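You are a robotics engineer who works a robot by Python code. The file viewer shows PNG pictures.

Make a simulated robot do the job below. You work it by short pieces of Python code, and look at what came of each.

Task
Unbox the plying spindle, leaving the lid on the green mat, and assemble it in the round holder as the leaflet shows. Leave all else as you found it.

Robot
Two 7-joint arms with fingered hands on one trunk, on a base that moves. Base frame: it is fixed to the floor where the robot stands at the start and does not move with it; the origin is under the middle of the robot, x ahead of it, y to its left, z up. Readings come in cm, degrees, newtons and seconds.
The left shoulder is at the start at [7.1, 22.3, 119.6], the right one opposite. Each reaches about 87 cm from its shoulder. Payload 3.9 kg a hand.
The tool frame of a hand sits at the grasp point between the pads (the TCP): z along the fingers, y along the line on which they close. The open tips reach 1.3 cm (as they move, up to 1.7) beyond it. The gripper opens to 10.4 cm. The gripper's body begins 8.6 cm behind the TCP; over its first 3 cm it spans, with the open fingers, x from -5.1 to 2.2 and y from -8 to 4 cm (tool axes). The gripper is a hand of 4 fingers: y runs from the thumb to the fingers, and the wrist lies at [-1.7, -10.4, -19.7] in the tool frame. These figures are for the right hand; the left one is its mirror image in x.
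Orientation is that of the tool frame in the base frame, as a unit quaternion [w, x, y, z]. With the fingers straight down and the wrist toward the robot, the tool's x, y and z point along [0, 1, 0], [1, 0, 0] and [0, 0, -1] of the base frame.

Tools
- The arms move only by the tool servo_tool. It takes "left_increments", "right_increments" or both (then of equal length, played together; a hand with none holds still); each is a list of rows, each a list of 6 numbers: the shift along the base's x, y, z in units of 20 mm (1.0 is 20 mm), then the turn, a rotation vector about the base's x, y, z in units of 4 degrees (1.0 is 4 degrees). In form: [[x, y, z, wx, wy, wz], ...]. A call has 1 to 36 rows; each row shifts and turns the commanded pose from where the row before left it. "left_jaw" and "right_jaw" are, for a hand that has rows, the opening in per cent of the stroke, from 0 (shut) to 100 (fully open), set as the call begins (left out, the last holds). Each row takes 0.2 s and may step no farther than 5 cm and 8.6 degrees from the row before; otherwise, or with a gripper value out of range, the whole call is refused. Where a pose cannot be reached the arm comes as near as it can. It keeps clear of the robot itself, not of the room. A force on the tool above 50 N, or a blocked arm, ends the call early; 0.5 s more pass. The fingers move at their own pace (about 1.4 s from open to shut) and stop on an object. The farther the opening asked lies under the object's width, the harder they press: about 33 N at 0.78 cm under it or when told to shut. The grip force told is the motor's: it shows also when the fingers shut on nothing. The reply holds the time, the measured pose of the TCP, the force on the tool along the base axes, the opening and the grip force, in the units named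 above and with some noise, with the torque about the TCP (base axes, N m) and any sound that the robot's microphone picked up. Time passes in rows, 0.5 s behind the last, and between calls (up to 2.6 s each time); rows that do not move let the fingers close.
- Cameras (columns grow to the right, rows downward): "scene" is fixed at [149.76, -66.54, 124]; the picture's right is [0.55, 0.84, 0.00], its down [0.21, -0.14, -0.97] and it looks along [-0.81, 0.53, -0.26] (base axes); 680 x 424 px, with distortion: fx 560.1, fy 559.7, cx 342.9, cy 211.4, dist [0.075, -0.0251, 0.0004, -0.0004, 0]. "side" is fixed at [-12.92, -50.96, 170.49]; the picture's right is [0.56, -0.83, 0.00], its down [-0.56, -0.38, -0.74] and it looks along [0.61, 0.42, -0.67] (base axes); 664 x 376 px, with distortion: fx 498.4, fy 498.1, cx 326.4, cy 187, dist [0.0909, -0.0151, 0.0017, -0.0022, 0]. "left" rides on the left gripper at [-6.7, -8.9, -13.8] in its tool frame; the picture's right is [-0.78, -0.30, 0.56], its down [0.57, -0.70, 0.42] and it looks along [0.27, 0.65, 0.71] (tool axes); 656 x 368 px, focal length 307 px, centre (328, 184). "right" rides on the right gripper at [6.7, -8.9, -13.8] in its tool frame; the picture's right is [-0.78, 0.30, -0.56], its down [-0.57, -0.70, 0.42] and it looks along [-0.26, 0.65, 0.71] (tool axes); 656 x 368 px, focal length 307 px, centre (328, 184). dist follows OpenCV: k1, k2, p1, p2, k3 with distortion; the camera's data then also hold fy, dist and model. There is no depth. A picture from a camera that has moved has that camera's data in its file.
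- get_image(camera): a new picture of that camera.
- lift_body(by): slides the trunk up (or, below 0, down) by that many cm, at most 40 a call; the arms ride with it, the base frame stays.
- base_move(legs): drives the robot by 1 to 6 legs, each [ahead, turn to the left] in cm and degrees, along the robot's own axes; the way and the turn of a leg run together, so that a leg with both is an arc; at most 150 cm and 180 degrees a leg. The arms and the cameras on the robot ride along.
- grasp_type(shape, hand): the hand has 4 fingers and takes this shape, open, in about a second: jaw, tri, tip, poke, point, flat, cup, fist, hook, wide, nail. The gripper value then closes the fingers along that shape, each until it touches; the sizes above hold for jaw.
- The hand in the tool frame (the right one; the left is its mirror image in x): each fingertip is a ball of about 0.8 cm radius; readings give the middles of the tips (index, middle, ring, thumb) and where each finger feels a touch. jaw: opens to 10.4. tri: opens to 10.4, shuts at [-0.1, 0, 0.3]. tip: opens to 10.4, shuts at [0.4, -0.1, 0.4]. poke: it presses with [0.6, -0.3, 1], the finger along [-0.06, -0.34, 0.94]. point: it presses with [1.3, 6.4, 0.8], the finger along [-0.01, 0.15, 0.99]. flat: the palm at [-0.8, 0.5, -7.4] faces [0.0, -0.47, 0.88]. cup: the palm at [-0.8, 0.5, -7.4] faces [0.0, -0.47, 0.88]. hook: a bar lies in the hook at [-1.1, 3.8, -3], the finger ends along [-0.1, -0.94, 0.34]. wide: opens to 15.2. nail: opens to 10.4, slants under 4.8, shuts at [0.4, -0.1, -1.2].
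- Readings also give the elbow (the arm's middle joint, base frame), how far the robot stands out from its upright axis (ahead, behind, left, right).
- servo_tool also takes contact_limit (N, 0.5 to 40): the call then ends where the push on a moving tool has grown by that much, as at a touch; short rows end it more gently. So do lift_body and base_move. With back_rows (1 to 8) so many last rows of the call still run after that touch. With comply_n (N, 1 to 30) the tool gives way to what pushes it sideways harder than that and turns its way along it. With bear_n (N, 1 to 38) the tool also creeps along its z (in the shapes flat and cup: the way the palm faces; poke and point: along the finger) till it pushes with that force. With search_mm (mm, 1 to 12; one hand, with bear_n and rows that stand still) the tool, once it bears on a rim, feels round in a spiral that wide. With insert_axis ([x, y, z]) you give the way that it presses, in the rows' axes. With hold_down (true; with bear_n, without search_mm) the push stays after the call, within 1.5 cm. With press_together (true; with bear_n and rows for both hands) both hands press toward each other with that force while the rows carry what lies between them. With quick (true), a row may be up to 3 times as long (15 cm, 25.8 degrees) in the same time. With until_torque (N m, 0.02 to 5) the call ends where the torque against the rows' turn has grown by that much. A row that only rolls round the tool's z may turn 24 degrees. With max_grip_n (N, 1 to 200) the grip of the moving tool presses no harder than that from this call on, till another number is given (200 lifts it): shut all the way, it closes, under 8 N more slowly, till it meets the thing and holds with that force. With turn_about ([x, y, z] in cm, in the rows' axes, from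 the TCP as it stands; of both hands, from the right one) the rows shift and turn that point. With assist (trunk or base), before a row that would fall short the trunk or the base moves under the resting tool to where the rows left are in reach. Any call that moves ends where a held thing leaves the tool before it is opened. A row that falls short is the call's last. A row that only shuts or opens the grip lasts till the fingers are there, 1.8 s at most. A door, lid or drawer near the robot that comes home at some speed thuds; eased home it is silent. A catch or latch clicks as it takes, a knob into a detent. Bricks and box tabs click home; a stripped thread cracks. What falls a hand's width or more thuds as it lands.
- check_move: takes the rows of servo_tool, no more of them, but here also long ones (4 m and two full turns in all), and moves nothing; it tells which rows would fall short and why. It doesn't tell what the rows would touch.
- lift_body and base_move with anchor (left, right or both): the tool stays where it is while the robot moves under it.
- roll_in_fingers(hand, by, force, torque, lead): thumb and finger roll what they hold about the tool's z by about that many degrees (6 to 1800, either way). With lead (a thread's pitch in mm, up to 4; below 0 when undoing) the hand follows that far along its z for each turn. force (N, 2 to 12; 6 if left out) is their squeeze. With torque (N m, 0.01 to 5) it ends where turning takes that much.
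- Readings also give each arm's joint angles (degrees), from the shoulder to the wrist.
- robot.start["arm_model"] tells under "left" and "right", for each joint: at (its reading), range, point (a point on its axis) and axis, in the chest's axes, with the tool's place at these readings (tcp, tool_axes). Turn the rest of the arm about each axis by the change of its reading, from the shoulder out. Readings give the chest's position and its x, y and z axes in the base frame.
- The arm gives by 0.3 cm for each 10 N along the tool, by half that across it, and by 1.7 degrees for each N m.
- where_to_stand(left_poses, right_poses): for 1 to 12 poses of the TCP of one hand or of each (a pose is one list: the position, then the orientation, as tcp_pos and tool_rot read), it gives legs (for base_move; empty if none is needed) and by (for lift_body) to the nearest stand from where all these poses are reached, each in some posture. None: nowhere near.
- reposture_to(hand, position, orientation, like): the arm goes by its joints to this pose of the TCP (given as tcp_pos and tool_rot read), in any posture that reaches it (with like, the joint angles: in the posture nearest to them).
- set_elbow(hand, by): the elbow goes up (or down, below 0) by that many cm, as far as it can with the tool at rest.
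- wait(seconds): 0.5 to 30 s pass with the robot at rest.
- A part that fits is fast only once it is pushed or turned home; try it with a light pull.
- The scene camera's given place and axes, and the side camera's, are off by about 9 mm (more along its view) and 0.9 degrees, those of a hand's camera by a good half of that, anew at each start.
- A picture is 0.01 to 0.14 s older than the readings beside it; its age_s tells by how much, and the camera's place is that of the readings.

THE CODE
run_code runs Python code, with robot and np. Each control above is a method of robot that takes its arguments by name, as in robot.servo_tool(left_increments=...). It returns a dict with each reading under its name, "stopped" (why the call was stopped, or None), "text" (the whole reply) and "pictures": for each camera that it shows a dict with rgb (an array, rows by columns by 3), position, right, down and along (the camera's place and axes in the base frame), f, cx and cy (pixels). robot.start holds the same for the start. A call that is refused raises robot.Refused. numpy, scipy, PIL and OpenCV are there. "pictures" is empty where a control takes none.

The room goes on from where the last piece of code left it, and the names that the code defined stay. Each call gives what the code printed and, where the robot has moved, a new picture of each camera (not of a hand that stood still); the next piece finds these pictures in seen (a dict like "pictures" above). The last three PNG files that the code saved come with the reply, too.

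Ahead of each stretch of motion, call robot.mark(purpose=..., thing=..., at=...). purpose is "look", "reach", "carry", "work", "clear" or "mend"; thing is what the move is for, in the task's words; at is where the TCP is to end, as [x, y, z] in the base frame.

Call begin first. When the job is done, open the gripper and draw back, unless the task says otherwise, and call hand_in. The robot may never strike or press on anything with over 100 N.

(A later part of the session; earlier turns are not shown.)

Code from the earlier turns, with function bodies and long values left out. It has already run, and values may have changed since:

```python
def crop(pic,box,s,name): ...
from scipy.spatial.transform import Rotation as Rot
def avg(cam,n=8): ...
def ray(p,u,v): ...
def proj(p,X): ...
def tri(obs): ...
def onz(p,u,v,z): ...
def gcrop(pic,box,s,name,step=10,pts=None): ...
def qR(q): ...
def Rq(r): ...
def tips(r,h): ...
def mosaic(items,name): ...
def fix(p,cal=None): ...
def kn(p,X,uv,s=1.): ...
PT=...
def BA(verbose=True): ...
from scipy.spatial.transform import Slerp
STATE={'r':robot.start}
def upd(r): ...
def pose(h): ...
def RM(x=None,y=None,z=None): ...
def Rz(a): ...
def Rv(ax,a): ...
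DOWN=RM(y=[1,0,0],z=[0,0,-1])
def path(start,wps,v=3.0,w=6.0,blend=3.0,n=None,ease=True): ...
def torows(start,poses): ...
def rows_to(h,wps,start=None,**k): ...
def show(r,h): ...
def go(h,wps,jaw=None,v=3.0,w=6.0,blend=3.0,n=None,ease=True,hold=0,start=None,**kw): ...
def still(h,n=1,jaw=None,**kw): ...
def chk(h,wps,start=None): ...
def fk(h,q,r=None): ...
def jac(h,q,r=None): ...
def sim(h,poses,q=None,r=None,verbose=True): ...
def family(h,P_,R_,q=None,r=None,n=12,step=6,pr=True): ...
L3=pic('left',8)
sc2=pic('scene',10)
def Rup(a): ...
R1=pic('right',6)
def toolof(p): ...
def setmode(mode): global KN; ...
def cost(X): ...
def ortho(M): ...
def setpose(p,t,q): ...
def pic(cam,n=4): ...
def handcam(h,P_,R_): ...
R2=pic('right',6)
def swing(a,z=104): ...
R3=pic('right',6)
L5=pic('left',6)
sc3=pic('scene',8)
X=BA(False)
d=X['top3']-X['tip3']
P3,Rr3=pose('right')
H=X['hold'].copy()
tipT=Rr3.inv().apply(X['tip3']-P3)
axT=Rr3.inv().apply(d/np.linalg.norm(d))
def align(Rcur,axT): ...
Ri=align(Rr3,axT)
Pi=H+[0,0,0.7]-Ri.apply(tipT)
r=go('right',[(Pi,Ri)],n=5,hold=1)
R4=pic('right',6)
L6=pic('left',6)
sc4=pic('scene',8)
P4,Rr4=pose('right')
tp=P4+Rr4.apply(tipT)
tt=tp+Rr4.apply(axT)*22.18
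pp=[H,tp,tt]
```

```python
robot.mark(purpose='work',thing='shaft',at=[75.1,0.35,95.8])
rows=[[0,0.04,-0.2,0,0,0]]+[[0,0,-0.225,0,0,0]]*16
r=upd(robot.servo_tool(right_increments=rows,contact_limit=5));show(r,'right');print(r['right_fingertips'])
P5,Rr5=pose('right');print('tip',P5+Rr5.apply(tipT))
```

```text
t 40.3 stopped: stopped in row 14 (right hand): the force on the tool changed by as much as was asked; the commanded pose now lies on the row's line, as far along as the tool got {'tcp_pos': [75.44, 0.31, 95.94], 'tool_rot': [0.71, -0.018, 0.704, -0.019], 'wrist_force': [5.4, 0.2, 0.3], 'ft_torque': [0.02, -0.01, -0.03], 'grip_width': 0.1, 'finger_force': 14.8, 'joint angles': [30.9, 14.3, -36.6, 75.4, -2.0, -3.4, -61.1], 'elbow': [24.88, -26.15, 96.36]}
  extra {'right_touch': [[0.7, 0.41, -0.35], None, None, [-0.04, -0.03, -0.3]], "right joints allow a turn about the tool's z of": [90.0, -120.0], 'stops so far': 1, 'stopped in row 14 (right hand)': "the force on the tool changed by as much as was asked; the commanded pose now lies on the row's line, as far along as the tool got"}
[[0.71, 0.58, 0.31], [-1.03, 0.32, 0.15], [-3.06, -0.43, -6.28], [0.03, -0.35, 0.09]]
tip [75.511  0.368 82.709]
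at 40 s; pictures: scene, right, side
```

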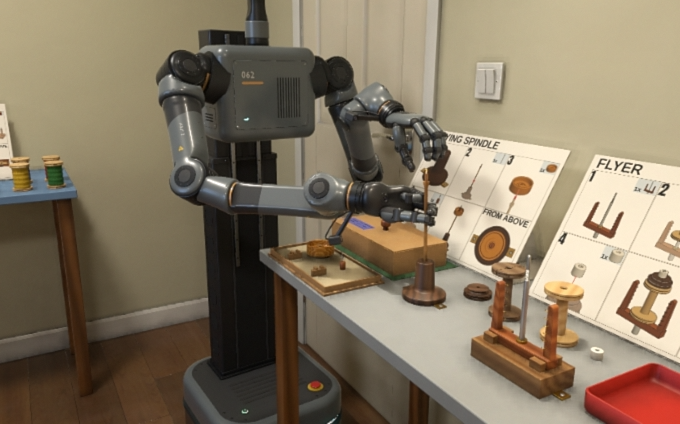

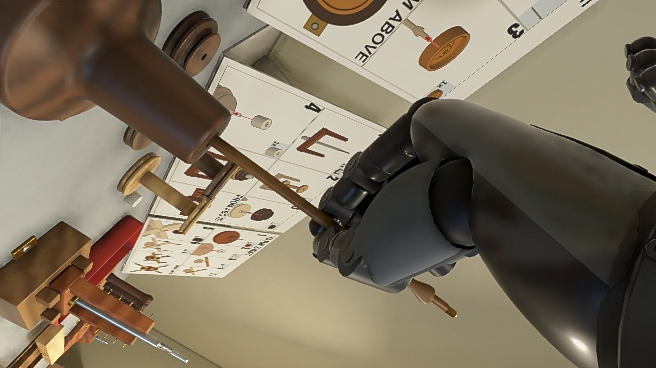

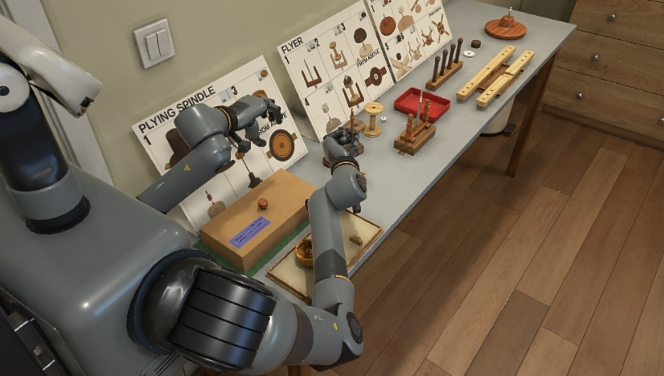

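```python
R5=pic('right',6);L7=pic('left',6);sc5=pic('scene',8);sd5=pic('side',8)
pp=[H,H+[0,0,17.4],H+[0,0,8.4]]
mosaic([(R5,(190,110,360,250),4,10,proj(fix(R5),pp)),(R5,(400,270,470,335),6,10,proj(fix(R5),pp))],'a.png')
mosaic([(sc5,(405,160,450,275),8,10,proj(fix(sc5),pp)),(L7,(400,20,560,210),4.5,10,proj(fix(L7),pp))],'b.png')
```

```text
at 40 s; pictures: a.png, b.png
```

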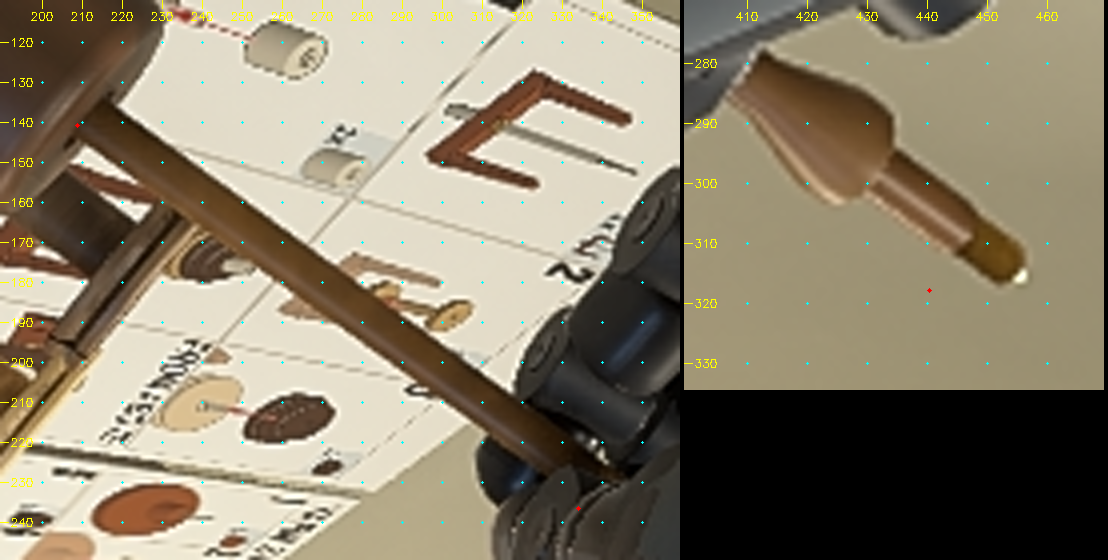

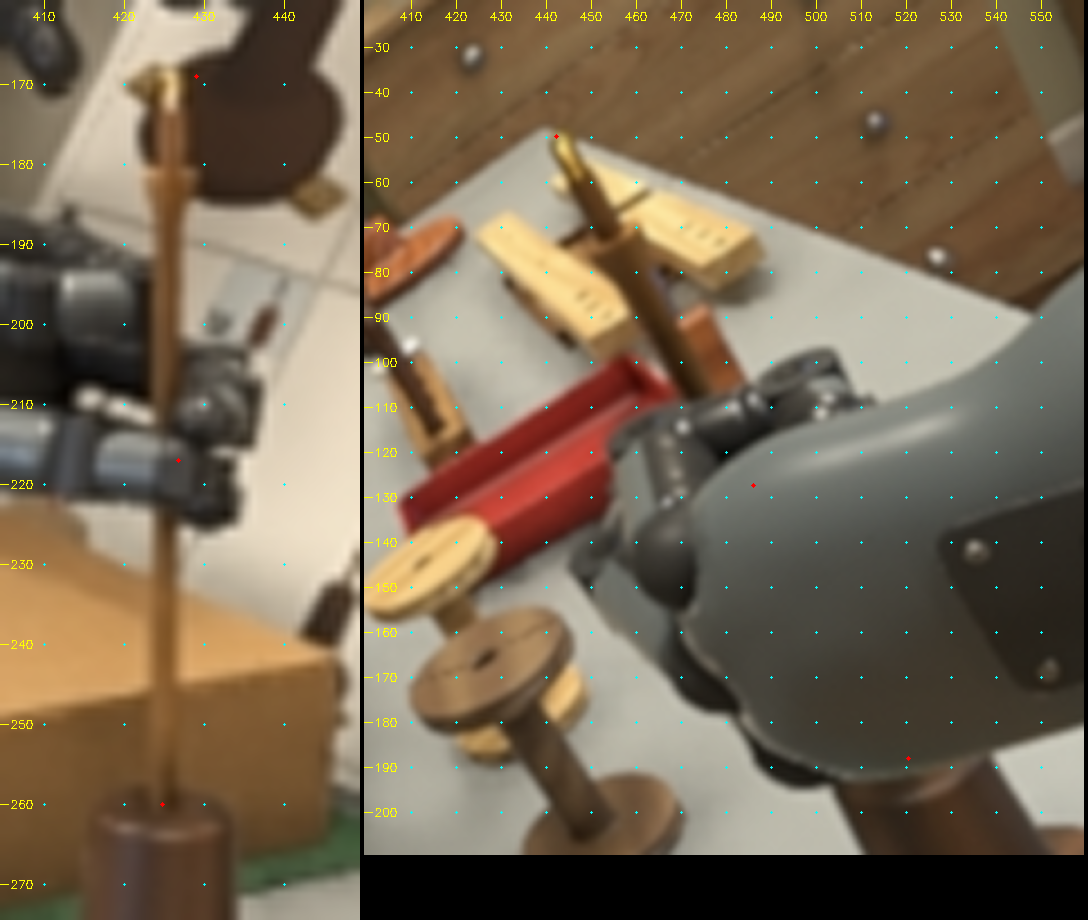

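```python
print(tri([(fix(R5),455,315),(fix(sc5),425.6,168.5),(fix(L7),443.3,49.7)]))
r=upd(robot.servo_tool(right_increments=[[0.12,0,0,0,0,0]]*2+[[0]*6]*2));show(r,'right');print(r['right_fingertips'])
R6=pic('right',6);L8=pic('left',6);sc6=pic('scene',8)
mosaic([(R6,(400,270,470,335),6,10,proj(fix(R6),pp)),(sc6,(405,160,450,200),8,10,proj(fix(sc6),pp)),(L8,(425,35,470,85),8,10,proj(fix(L8),pp))],'a.png')
```

```text
(array([ 74.21,   0.48, 104.97]), [0.03, 0.11, 0.1])
t 41.3 stopped: None {'tcp_pos': [75.7, 0.4, 95.97], 'tool_rot': [0.71, -0.019, 0.704, -0.018], 'wrist_force': [1.8, -0.7, -0.6], 'ft_torque': [0.02, -0.02, 0.01], 'grip_width': 0.0, 'finger_force': 15.2, 'joint angles': [31.5, 14.3, -36.7, 74.6, -1.7, -3.0, -61.0], 'elbow': [25.05, -26.0, 96.76]}
  extra {'left_mean force': [0.0, -0.56, 0.01], 'right_mean force': [1.79, -0.58, -0.17], "right joints allow a turn about the tool's z of": [90.0, -120.0], 'stops so far': 1}
[[0.73, 0.49, 0.25], [-1.03, 0.32, 0.15], [-3.06, -0.43, -6.28], [0.03, -0.35, 0.09]]
at 41 s; pictures: scene, side, a.png
```

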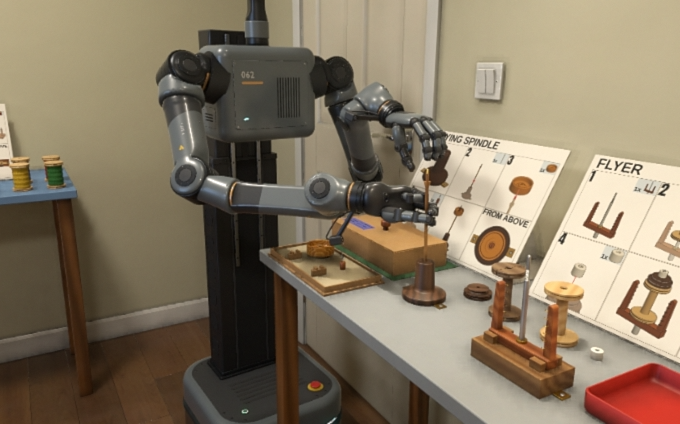

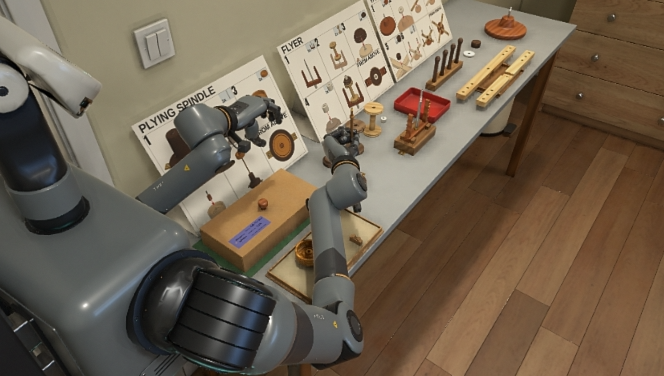

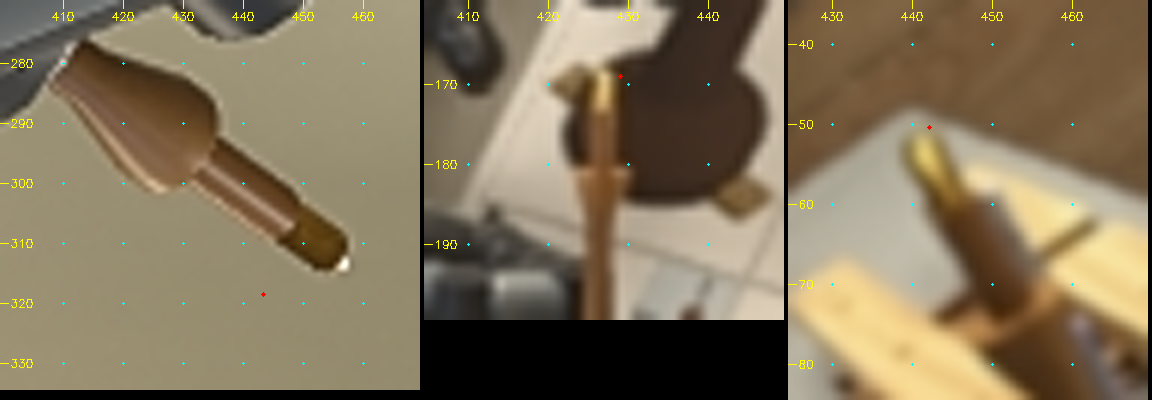

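```python
r=upd(robot.servo_tool(right_increments=[[0]*6]*2+[[-0.16,0,0,0,0,0]]*2,right_jaw=25));show(r,'right');print(r['right_fingertips'])
R7=pic('right',6);L9=pic('left',6);sc7=pic('scene',8)
mosaic([(R7,(400,270,470,335),6,10,proj(fix(R7),pp)),(sc7,(405,160,450,200),8,10,proj(fix(sc7),pp)),(L9,(425,35,470,85),8,10,proj(fix(L9),pp))],'a.png')
```

```text
t 43.4 stopped: None {'tcp_pos': [75.11, 0.35, 95.98], 'tool_rot': [0.71, -0.019, 0.704, -0.018], 'wrist_force': [0.1, -0.4, -0.2], 'ft_torque': [-0.01, -0.01, 0.0], 'grip_width': 2.42, 'finger_force': 0.1, 'joint angles': [30.4, 14.5, -36.7, 76.5, -2.3, -3.8, -60.9], 'elbow': [24.9, -26.19, 96.15]}
  extra {"right joints allow a turn about the tool's z of": [90.0, -120.0], 'stops so far': 1}
[[0.91, 2.03, 0.45], [-1.12, 2.09, 0.41], [-3.0, -0.72, -5.37], [-0.03, -2.12, 0.32]]
at 43 s; pictures: scene, right, side, a.png
```

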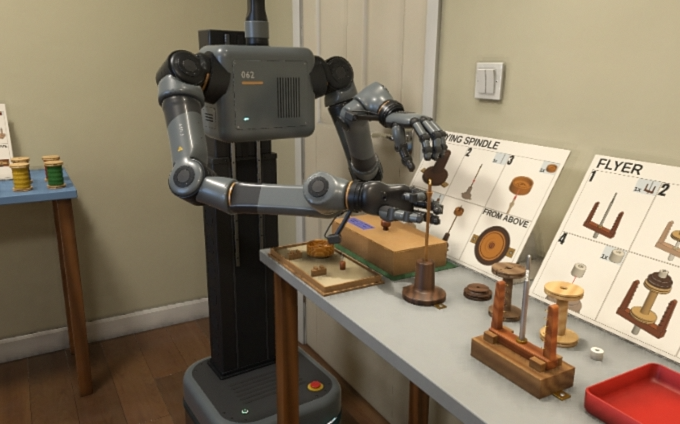

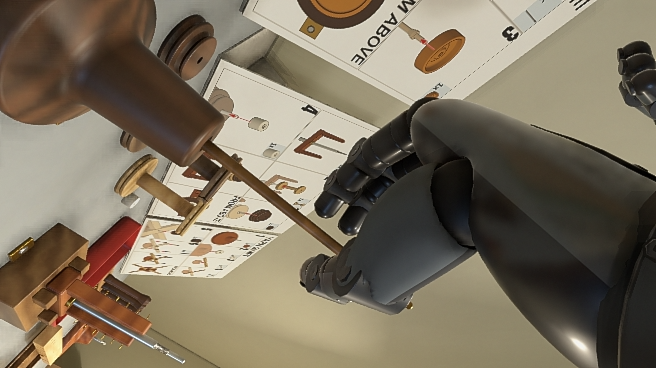

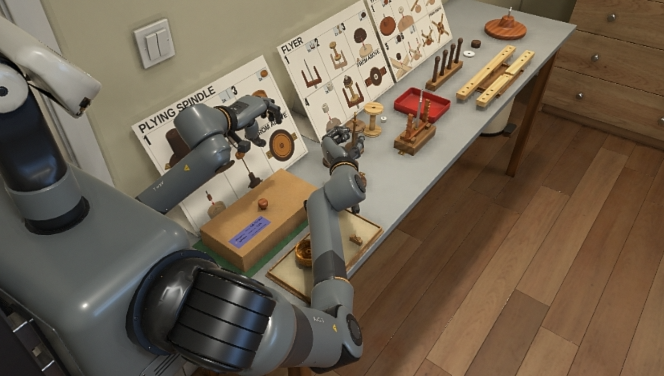

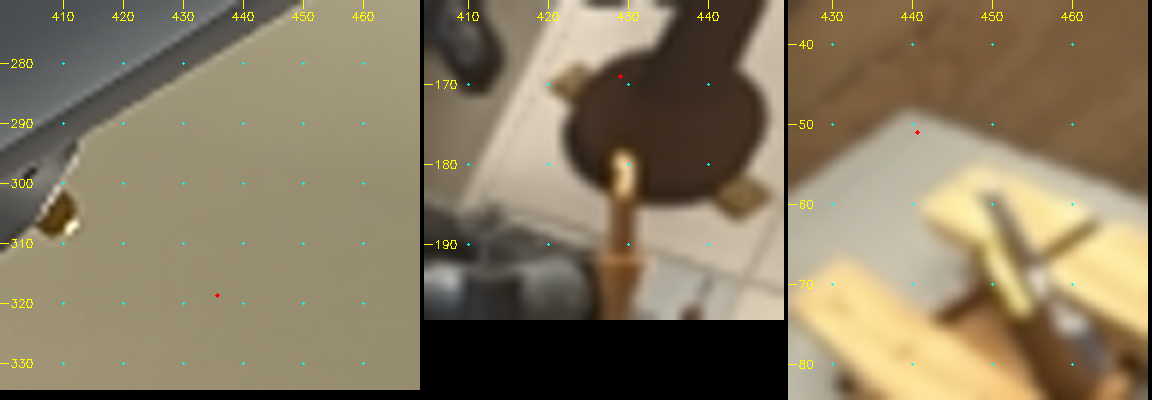

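```python
PT['top7']=[(R7,411,307.3),(sc7,429.3,178.7),(L9,448.8,64.3)]
PT['hold'].append((R4,108,65.3))
X=BA(False);print(cost(X))
for n in('hold','top7','whorlhub','hookbase'):print(n,X[n],[(proj(fix(p),X[n])-(u,v)).round(1).tolist() for p,u,v in PT[n]])
def circ(c,r,n=36): return np.array([np.array(c)+[r*np.cos(a),r*np.sin(a),0] for a in np.linspace(0,2*np.pi,n,endpoint=False)])
W=X['whorlhub']
cs=np.vstack([circ([W[0],W[1],84.05],2.95),circ([W[0],W[1],81.6],2.95),circ(W,.75,12),circ(W,.3,8)])
mosaic([(R1,(195,95,300,200),5,10,proj(fix(R1),cs)),(R2,(215,55,335,170),5,10,proj(fix(R2),cs))],'a.png')
mosaic([(sc2,(300,232,340,265),12,10,proj(fix(sc2),cs)),(L3,(570,80,656,240),4,10,proj(fix(L3),cs))],'b.png')
```

```text
(np.float64(0.34292970288948016), np.float64(0.7236886556381368))
hold [75.266  0.44  87.459] [[0.3, 0.2], [-0.0, -0.1], [-0.2, 0.6], [0.0, -0.5], [0.0, -0.4], [-0.2, -0.6], [0.2, 0.6]]
top7 [ 75.759   0.297 103.266] [[0.1, 0.3], [0.5, -0.1], [0.1, 0.5]]
whorlhub [46.904 -5.592 83.338] [[0.1, 0.1], [-0.2, 0.2], [0.5, -0.0], [-0.3, 0.7], [0.5, -0.4]]
hookbase [56.817 -6.079 82.87 ] [[0.2, -0.7], [-0.1, 0.5], [-0.3, -0.1], [0.2, 0.0]]
at 43 s; pictures: a.png, b.png
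```

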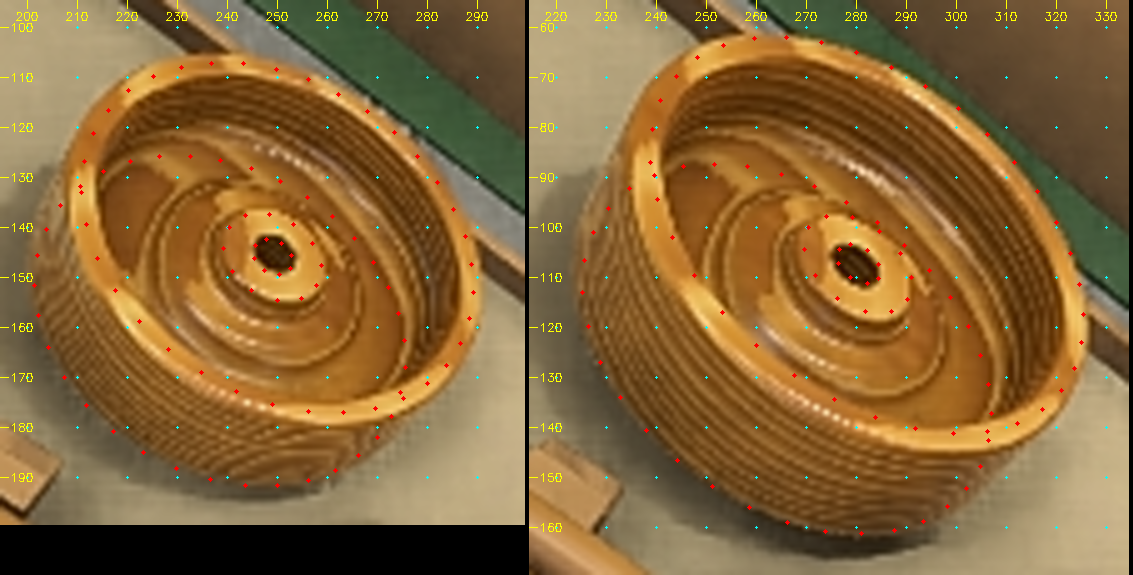

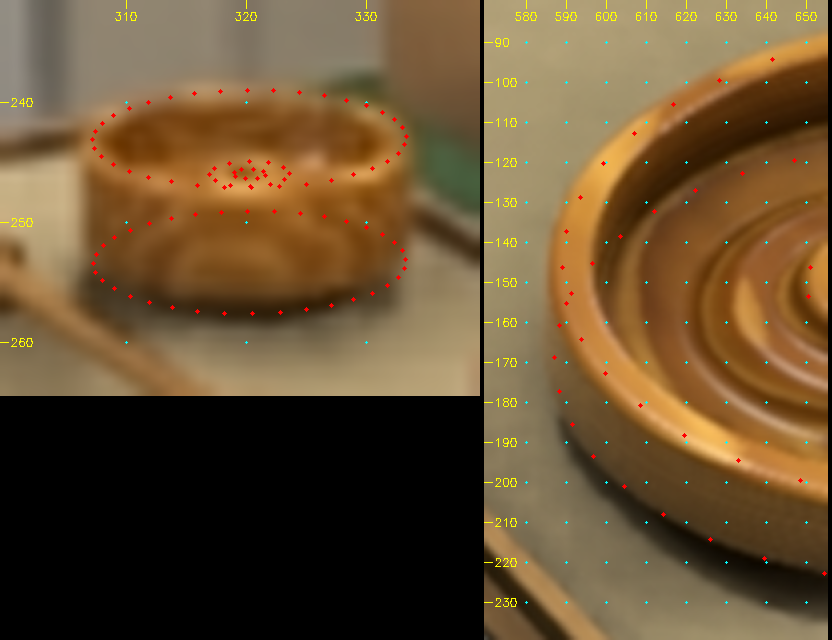

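```python
Rw=Rz(15)*DOWN
W=X['whorlhub'].copy();GW=np.array([W[0],W[1],83.05])
P0,R0=pose('right')
Rmid=Slerp([0,1],Rot.concatenate([R0,Rw]))(.55)
wp=[(P0+[-5,0,0.8],R0),((58,-6,95.5),Rmid),(GW+[0.5,0,8],Rw),(GW+[0,0,4.5],Rw)]
ps=path((P0,R0),wp,v=2.8,w=7)
o=sim('right',ps,verbose=False)
for (p_,r_),x in list(zip(ps,o))[::2]: print(p_.round(1),'cam',(p_+r_.apply([6.7,-8.9,-13.8])).round(1),x[0].round(0),x[1][3].round(1))
print(len(ps))
chk('right',ps)
```

```text
[74.2  0.4 96.1] cam [60.5 -8.9 89.8] [ 29.  15. -37.  78.  -3.  -5. -61.] [ 24.1 -26.5  96. ]
[70.3  0.1 96.6] cam [56.2 -8.7 90.5] [ 22.  15. -36.  89.  -6. -11. -60.] [ 20.8 -27.2  94.3]
[67.3 -1.1 96.5] cam [51.6 -7.6 91.5] [ 15.   9. -33.  98.  -9. -21. -57.] [ 17.2 -25.1  92.4]
[64.7 -2.5 96.2] cam [47.7 -6.5 93.2] [  9.   3. -30. 105. -12. -32. -52.] [ 14.3 -22.   91.4]
[62.1 -3.9 95.9] cam [44.4 -5.4 95.2] [  5.  -4. -28. 110. -16. -42. -47.] [ 12.1 -18.8  91.2]
[59.5 -5.2 95.7] cam [41.9 -4.7 97.7] [  2.  -9. -28. 114. -19. -53. -40.] [ 10.7 -16.2  91.5]
[56.8 -5.9 95. ] cam [39.9 -3.6 99.9] [  0. -14. -28. 117. -22. -62. -32.] [  9.8 -14.1  91.9]
[54.  -5.8 93.8] cam [ 38.4  -2.3 101.6] [ -1. -17. -28. 119. -25. -71. -24.] [  9.2 -12.6  92.4]
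[51.2 -5.7 92.6] cam [ 37.6  -1.5 103.2] [ -2. -19. -28. 120. -25. -79. -15.] [  8.7 -11.6  92.7]
[48.4 -5.6 91.3] cam [ 37.1  -1.3 104.3] [ -3. -20. -28. 122. -24. -86.  -6.] [  8.2 -11.   92.9]
[47.  -5.6 88.4] cam [ 36.7  -1.4 102.2] [ -8. -21. -28. 121. -23. -84.  -3.] [  6.4 -11.   92.9]
22
every row is in reach
right fingertips at the last pose, as now bent (base frame): [[48.6, -4.1, 87.1], [49.1, -6.1, 87.1], [46.9, -8.6, 92.9], [44.8, -6.1, 87.2]]
at 43 s; pictures: scene, side
```

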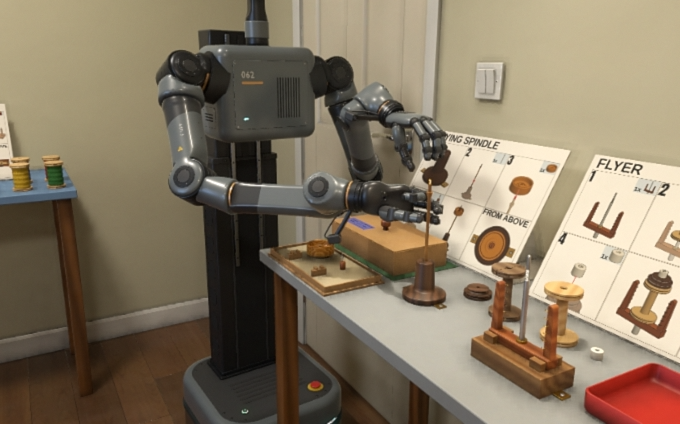

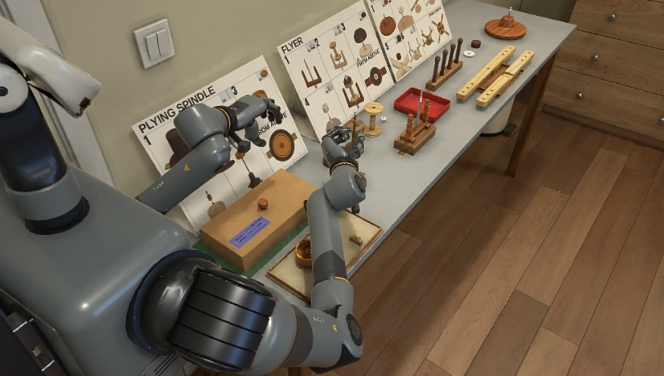

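```python
robot.mark(purpose='reach',thing='whorl',at=GW.round(2).tolist())
r=upd(robot.servo_tool(right_increments=torows((P0,R0),ps),right_jaw=80));show(r,'right');print(r['right_fingertips'])
R8=pic('right',6);L10=pic('left',6);sc8=pic('scene',10);sd8=pic('side',10)
cs=np.vstack([circ([W[0],W[1],84.0],3.05),circ(W,.75,12),circ(W,.28,8)])
gcrop(R8,(180,140,420,368),4,'a.png',10,proj(fix(R8),cs))
T=X['top7']
mosaic([(sc8,(410,165,450,275),8,10,proj(fix(sc8),[T,H])),(L10,(430,40,540,210),5,10,proj(fix(L10),[T,H])),(sd8,(335,95,375,175),9,10,proj(fix(sd8),[T,H]))],'b.png')
```

```text
t 48.3 stopped: None {'tcp_pos': [46.76, -5.69, 87.46], 'tool_rot': [0.002, 0.604, 0.797, 0.0], 'wrist_force': [0.1, 0.2, -0.4], 'ft_torque': [-0.01, 0.0, 0.01], 'grip_width': 8.54, 'finger_force': 0.1, 'joint angles': [3.4, 12.6, -37.1, 125.5, -3.5, -86.6, 25.4], 'elbow': [11.35, -26.85, 91.12]}
  extra {"right joints allow a turn about the tool's z of": [50.0, -210.0], 'stops so far': 1}
[[1.06, 4.89, 0.44], [-1.13, 5.09, 0.43], [-3.0, -0.72, -5.37], [-0.05, -5.01, 0.24]]
at 48 s; pictures: scene, right, side, a.png, b.png
```

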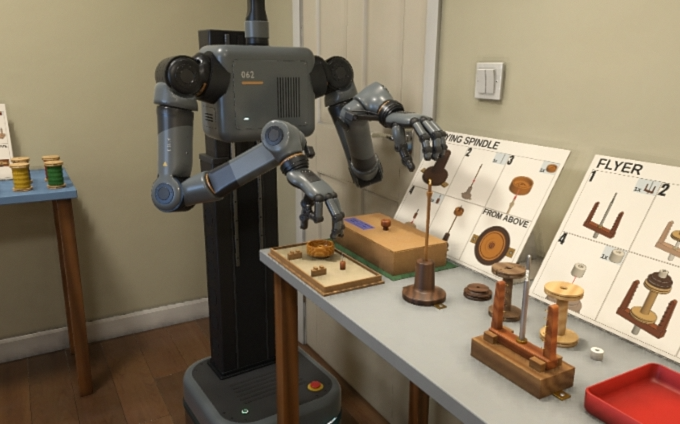

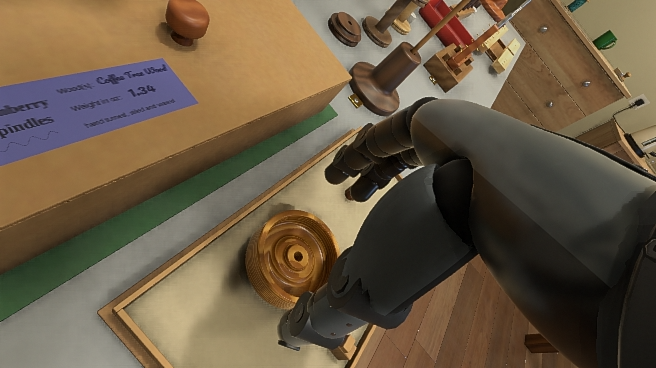

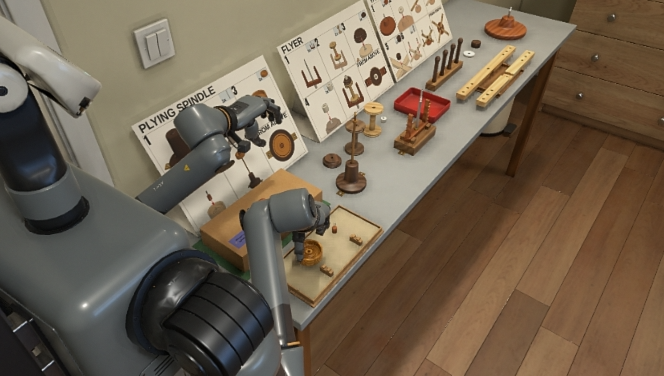

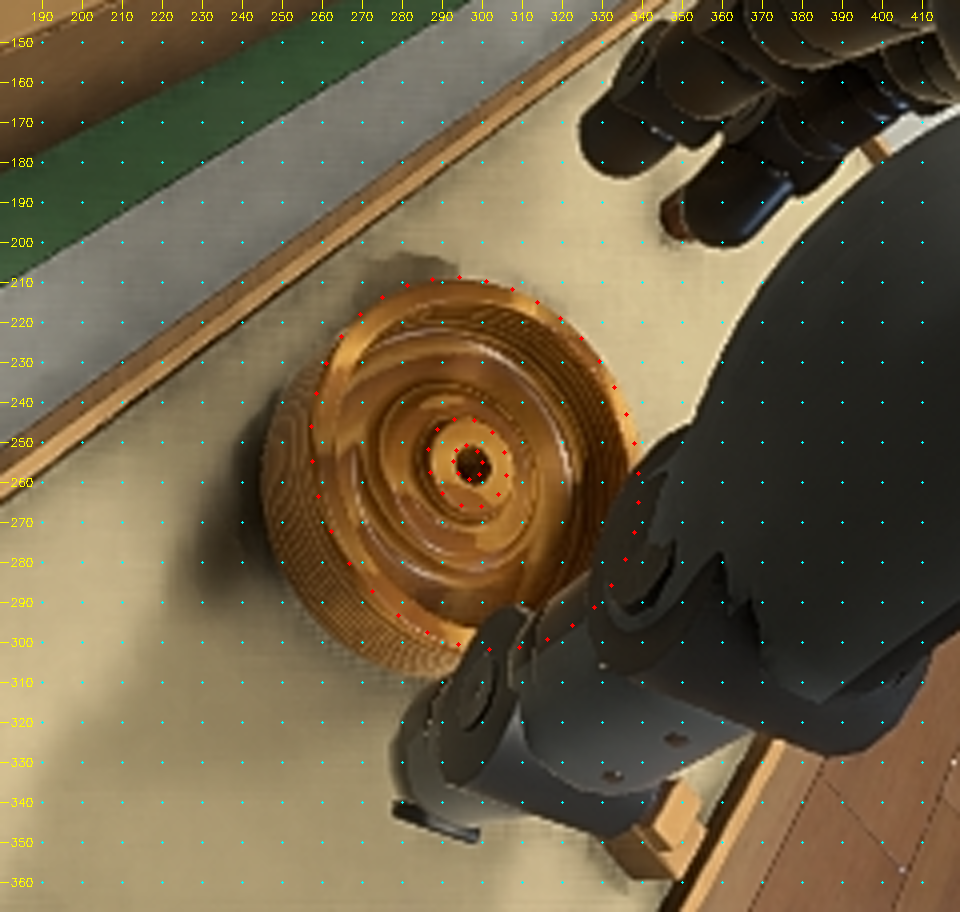

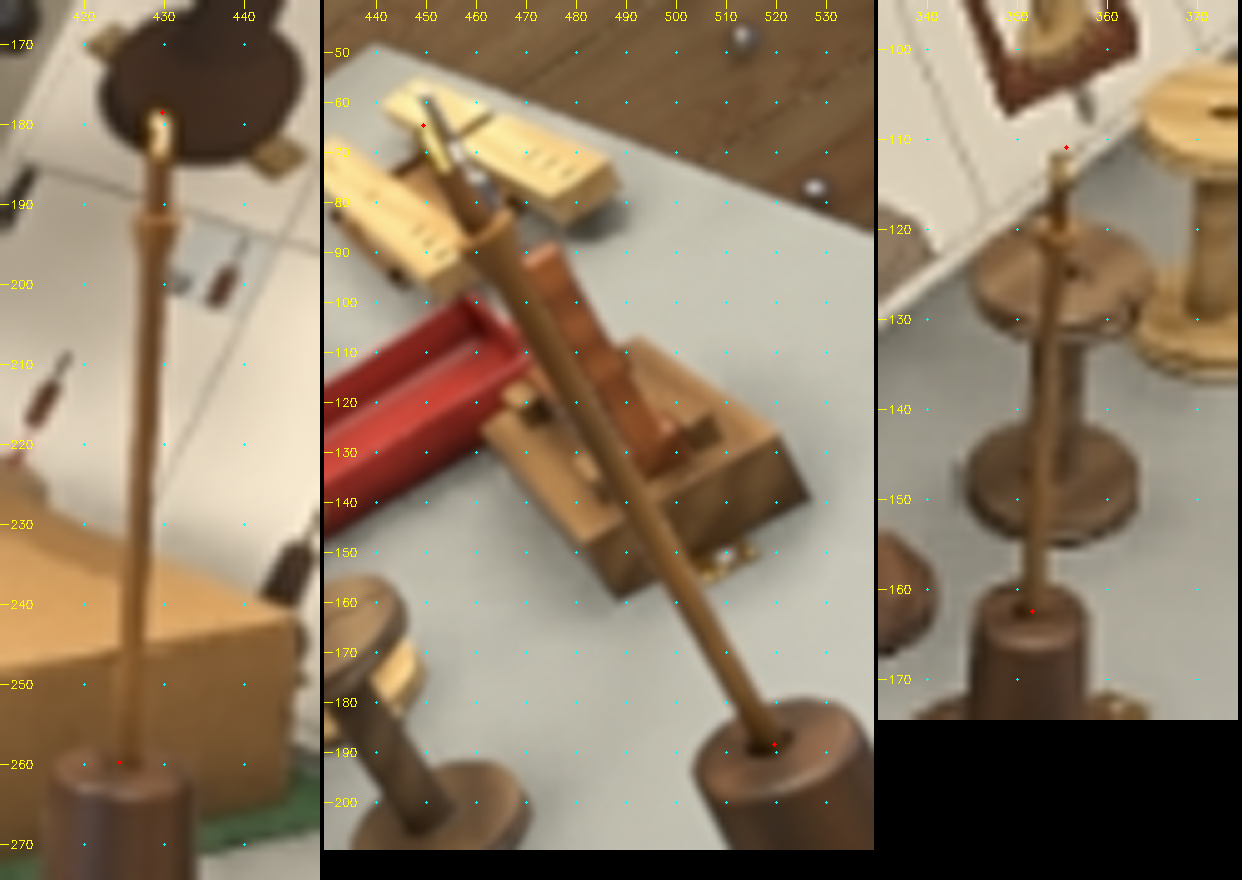

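```python
PT['whorlhub'].append((R8,297.7,255.7));PT['top7'].append((sd8,354.8,111.6))
X=BA(False);print(cost(X),X['whorlhub'],X['top7'],X['hold'])
W=X['whorlhub'].copy();GW=np.array([W[0],W[1],83.1])
r=go('right',[(GW,Rw)],v=1.6,jaw=72)
r=still('right',1,jaw=0,max_grip_n=22)
print(r['right_fingertips'])
R9=pic('right',6);rR9=dict(STATE['r'])
cs=np.vstack([circ([W[0],W[1],84.0],3.05),circ(W,.75,12),circ(W,.28,8)])
gcrop(R9,(240,160,420,330),5,'a.png',10,proj(fix(R9),cs))
```

```text
(np.float64(0.3620760578976544), np.float64(0.7091330533958448)) [46.893 -5.631 83.366] [ 75.736   0.282 103.246] [75.259  0.415 87.456]
t 49.7 stopped: None {'tcp_pos': [46.82, -5.54, 83.15], 'tool_rot': [0.001, 0.608, 0.794, 0.001], 'wrist_force': [0.9, 0.0, 0.6], 'ft_torque': [0.0, 0.01, -0.02], 'grip_width': 7.63, 'finger_force': 0.0, 'joint angles': [0.4, 13.6, -38.4, 120.6, -5.4, -78.8, 26.7], 'elbow': [9.61, -27.63, 91.24]}
  extra {"right joints allow a turn about the tool's z of": [50.0, -240.0], 'stops so far': 1}
t 51.0 stopped: None {'tcp_pos': [46.84, -5.56, 83.13], 'tool_rot': [0.001, 0.608, 0.794, 0.001], 'wrist_force': [-0.2, -0.3, -1.0], 'ft_torque': [0.01, -0.02, 0.01], 'grip_width': 5.78, 'finger_force': 21.8, 'joint angles': [0.4, 13.6, -38.3, 120.6, -5.4, -78.8, 26.7], 'elbow': [9.61, -27.63, 91.24]}
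  extra {'left_mean force': [-0.04, -0.04, 0.09], 'right_mean force': [-0.11, -0.14, 0.04], 'right_touch': [[0.78, 2.96, 0.43], [-0.95, 2.88, 0.3], None, [-0.01, -3.23, 0.35]], "right joints allow a turn about the tool's z of": [50.0, -240.0], 'stops so far': 1}
[[1.01, 3.48, 0.42], [-1.04, 3.5, 0.29], [-2.95, -0.7, -5.5], [0.0, -3.85, 0.4]]
at 51 s; pictures: scene, right, side, a.png
```

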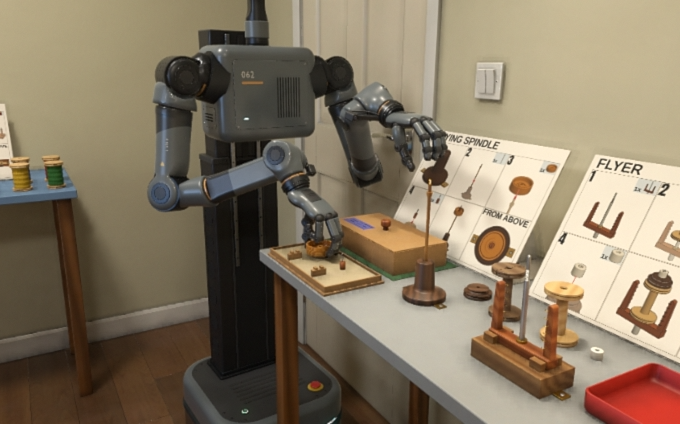

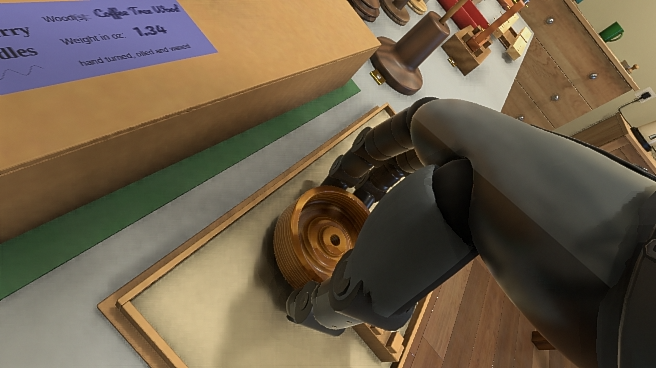

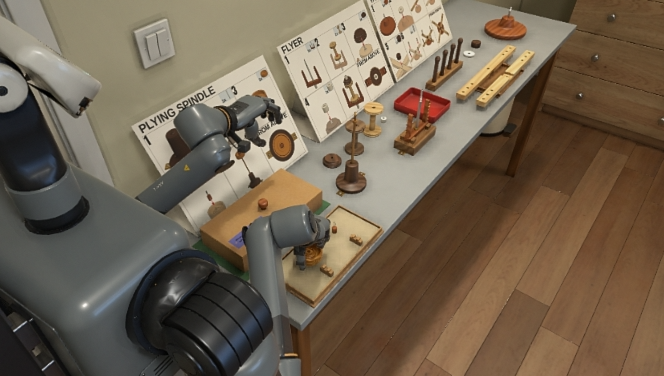

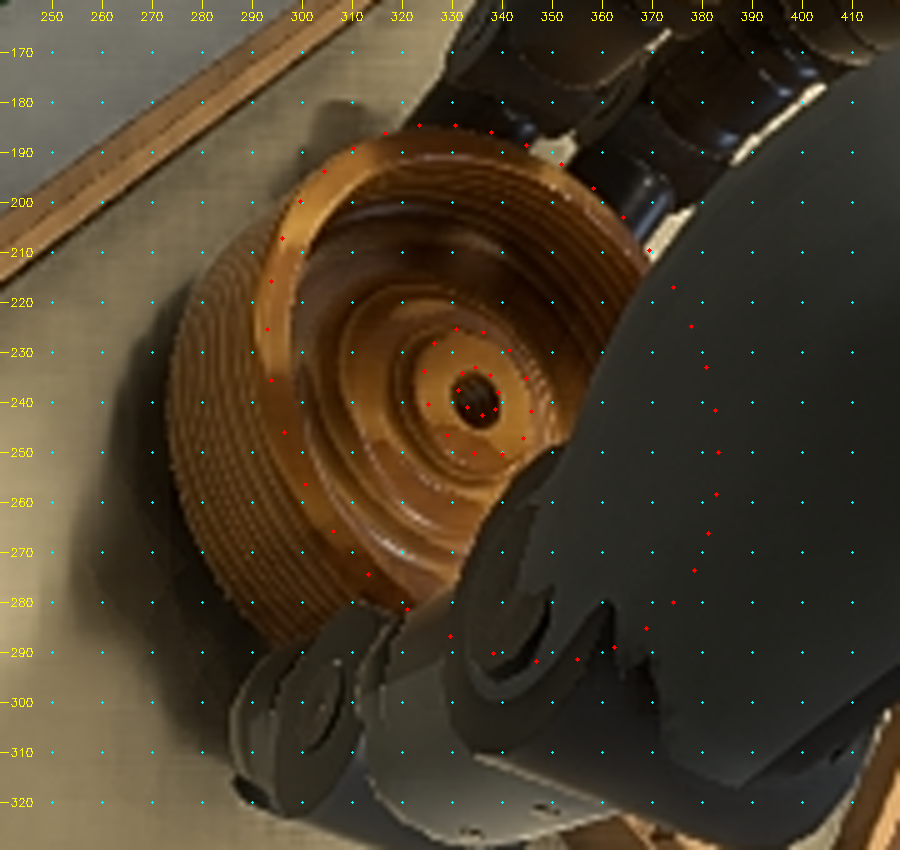

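```python
T=X['top7'].copy()
P9,Rr9=pose('right');hubT=Rr9.inv().apply(onz(fix(R9),334.7,239.4,W[2])-P9);print(hubT)
Ph=np.array([T[0],T[1],106.6])-Rw.apply([hubT[0],hubT[1],0])
wp=[(P9+[0,0,5],Rw),((57,-6,97),Rw),((67.5,-2.5,107.8),Rw),((73.5,-0.3,107.6),Rw),(Ph,Rw)]
o=chk('right',wp+[(Ph-[0,0,4.5],Rw)])
if o.get('every row is in reach') is not None:
    robot.mark(purpose='carry',thing='whorl',at=(Ph-[0,0,3.8]).round(2).tolist())
    r=go('right',wp,v=2.6,blend=2.5,hold=1);print(r['right_fingertips'])
    R10=pic('right',6);L11=pic('left',6);sc9=pic('scene',10);sd9=pic('side',10)
```

```text
[-0.081 -0.083 -0.24 ]
every row is in reach
right fingertips at the last pose, as now bent (base frame): [[79.0, 2.3, 101.7], [79.5, 0.3, 101.8], [76.0, -2.6, 107.6], [72.1, -0.6, 101.9]]
t 55.3 stopped: None {'tcp_pos': [75.83, 0.41, 106.53], 'tool_rot': [-0.002, 0.609, 0.793, -0.001], 'wrist_force': [-0.3, 0.6, -0.1], 'ft_torque': [0.01, -0.01, -0.01], 'grip_width': 5.33, 'finger_force': 21.9, 'joint angles': [74.0, 12.1, -33.3, 55.9, 34.8, -77.6, 26.6], 'elbow': [37.36, -19.64, 114.7]}
  extra {'right_touch': [[0.77, 2.9, 0.33], [-0.96, 2.79, 0.41], None, [0.04, -3.17, 0.35]], "right joints allow a turn about the tool's z of": [50.0, -40.0], 'stops so far': 1}
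[[0.97, 3.42, 0.36], [-1.19, 3.45, 0.39], [-3.04, -0.54, -6.36], [0.04, -3.8, 0.26]]
at 55 s; pictures: scene, right, side
```

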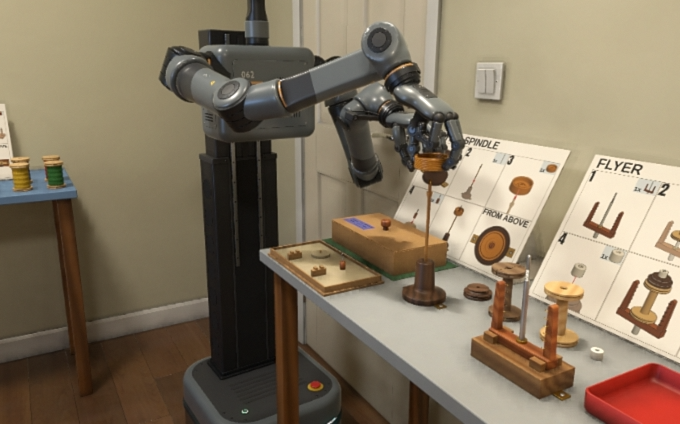

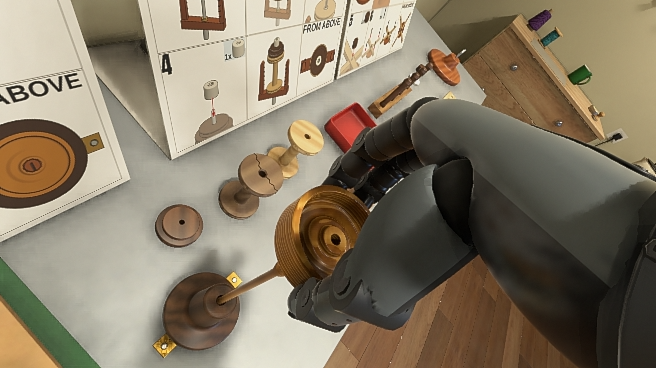

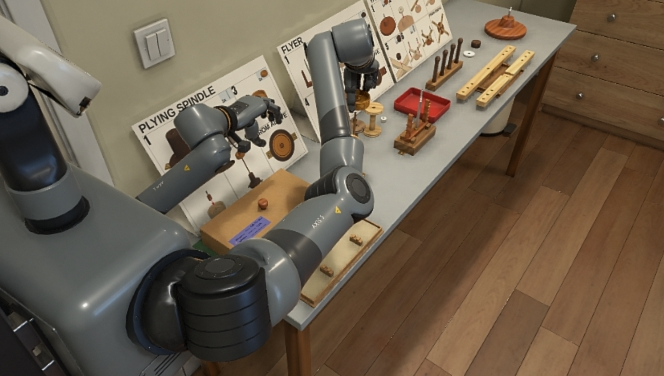

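```python
def whorl_pts(P_,R_,hub):
    c=P_+R_.apply(hub);up=R_.apply([0,0,-1.])
    e1=R_.apply([1,0,0]);e2=R_.apply([0,1,0])
    ring=lambda dz,r,n:[c+up*dz+r*(np.cos(a)*e1+np.sin(a)*e2) for a in np.linspace(0,2*np.pi,n,endpoint=False)]
    return c,np.array(ring(.63,3.05,28)+ring(-1.65,3.05,28)+[c])
P10,Rr10=pose('right');c,wpts=whorl_pts(P10,Rr10,hubT);print(c,T)
sh=np.array([T+(X['hold']+[.08,0,0]-T)*t for t in(0,.15,.4,.7,1)])
al=np.vstack([wpts,sh])
mosaic([(sc9,(400,140,465,210),10,10,proj(fix(sc9),al)),(L11,(395,0,490,110),6,10,proj(fix(L11),al))],'a.png')
gcrop(R10,(200,170,380,320),6,'b.png',10,proj(fix(R10),al))
gcrop(R10,(0,100,120,220),7,'c.png',20)
```

```text
[ 75.771   0.31  106.77 ] [ 75.736   0.282 103.246]
at 55 s; pictures: a.png, b.png, c.png
```

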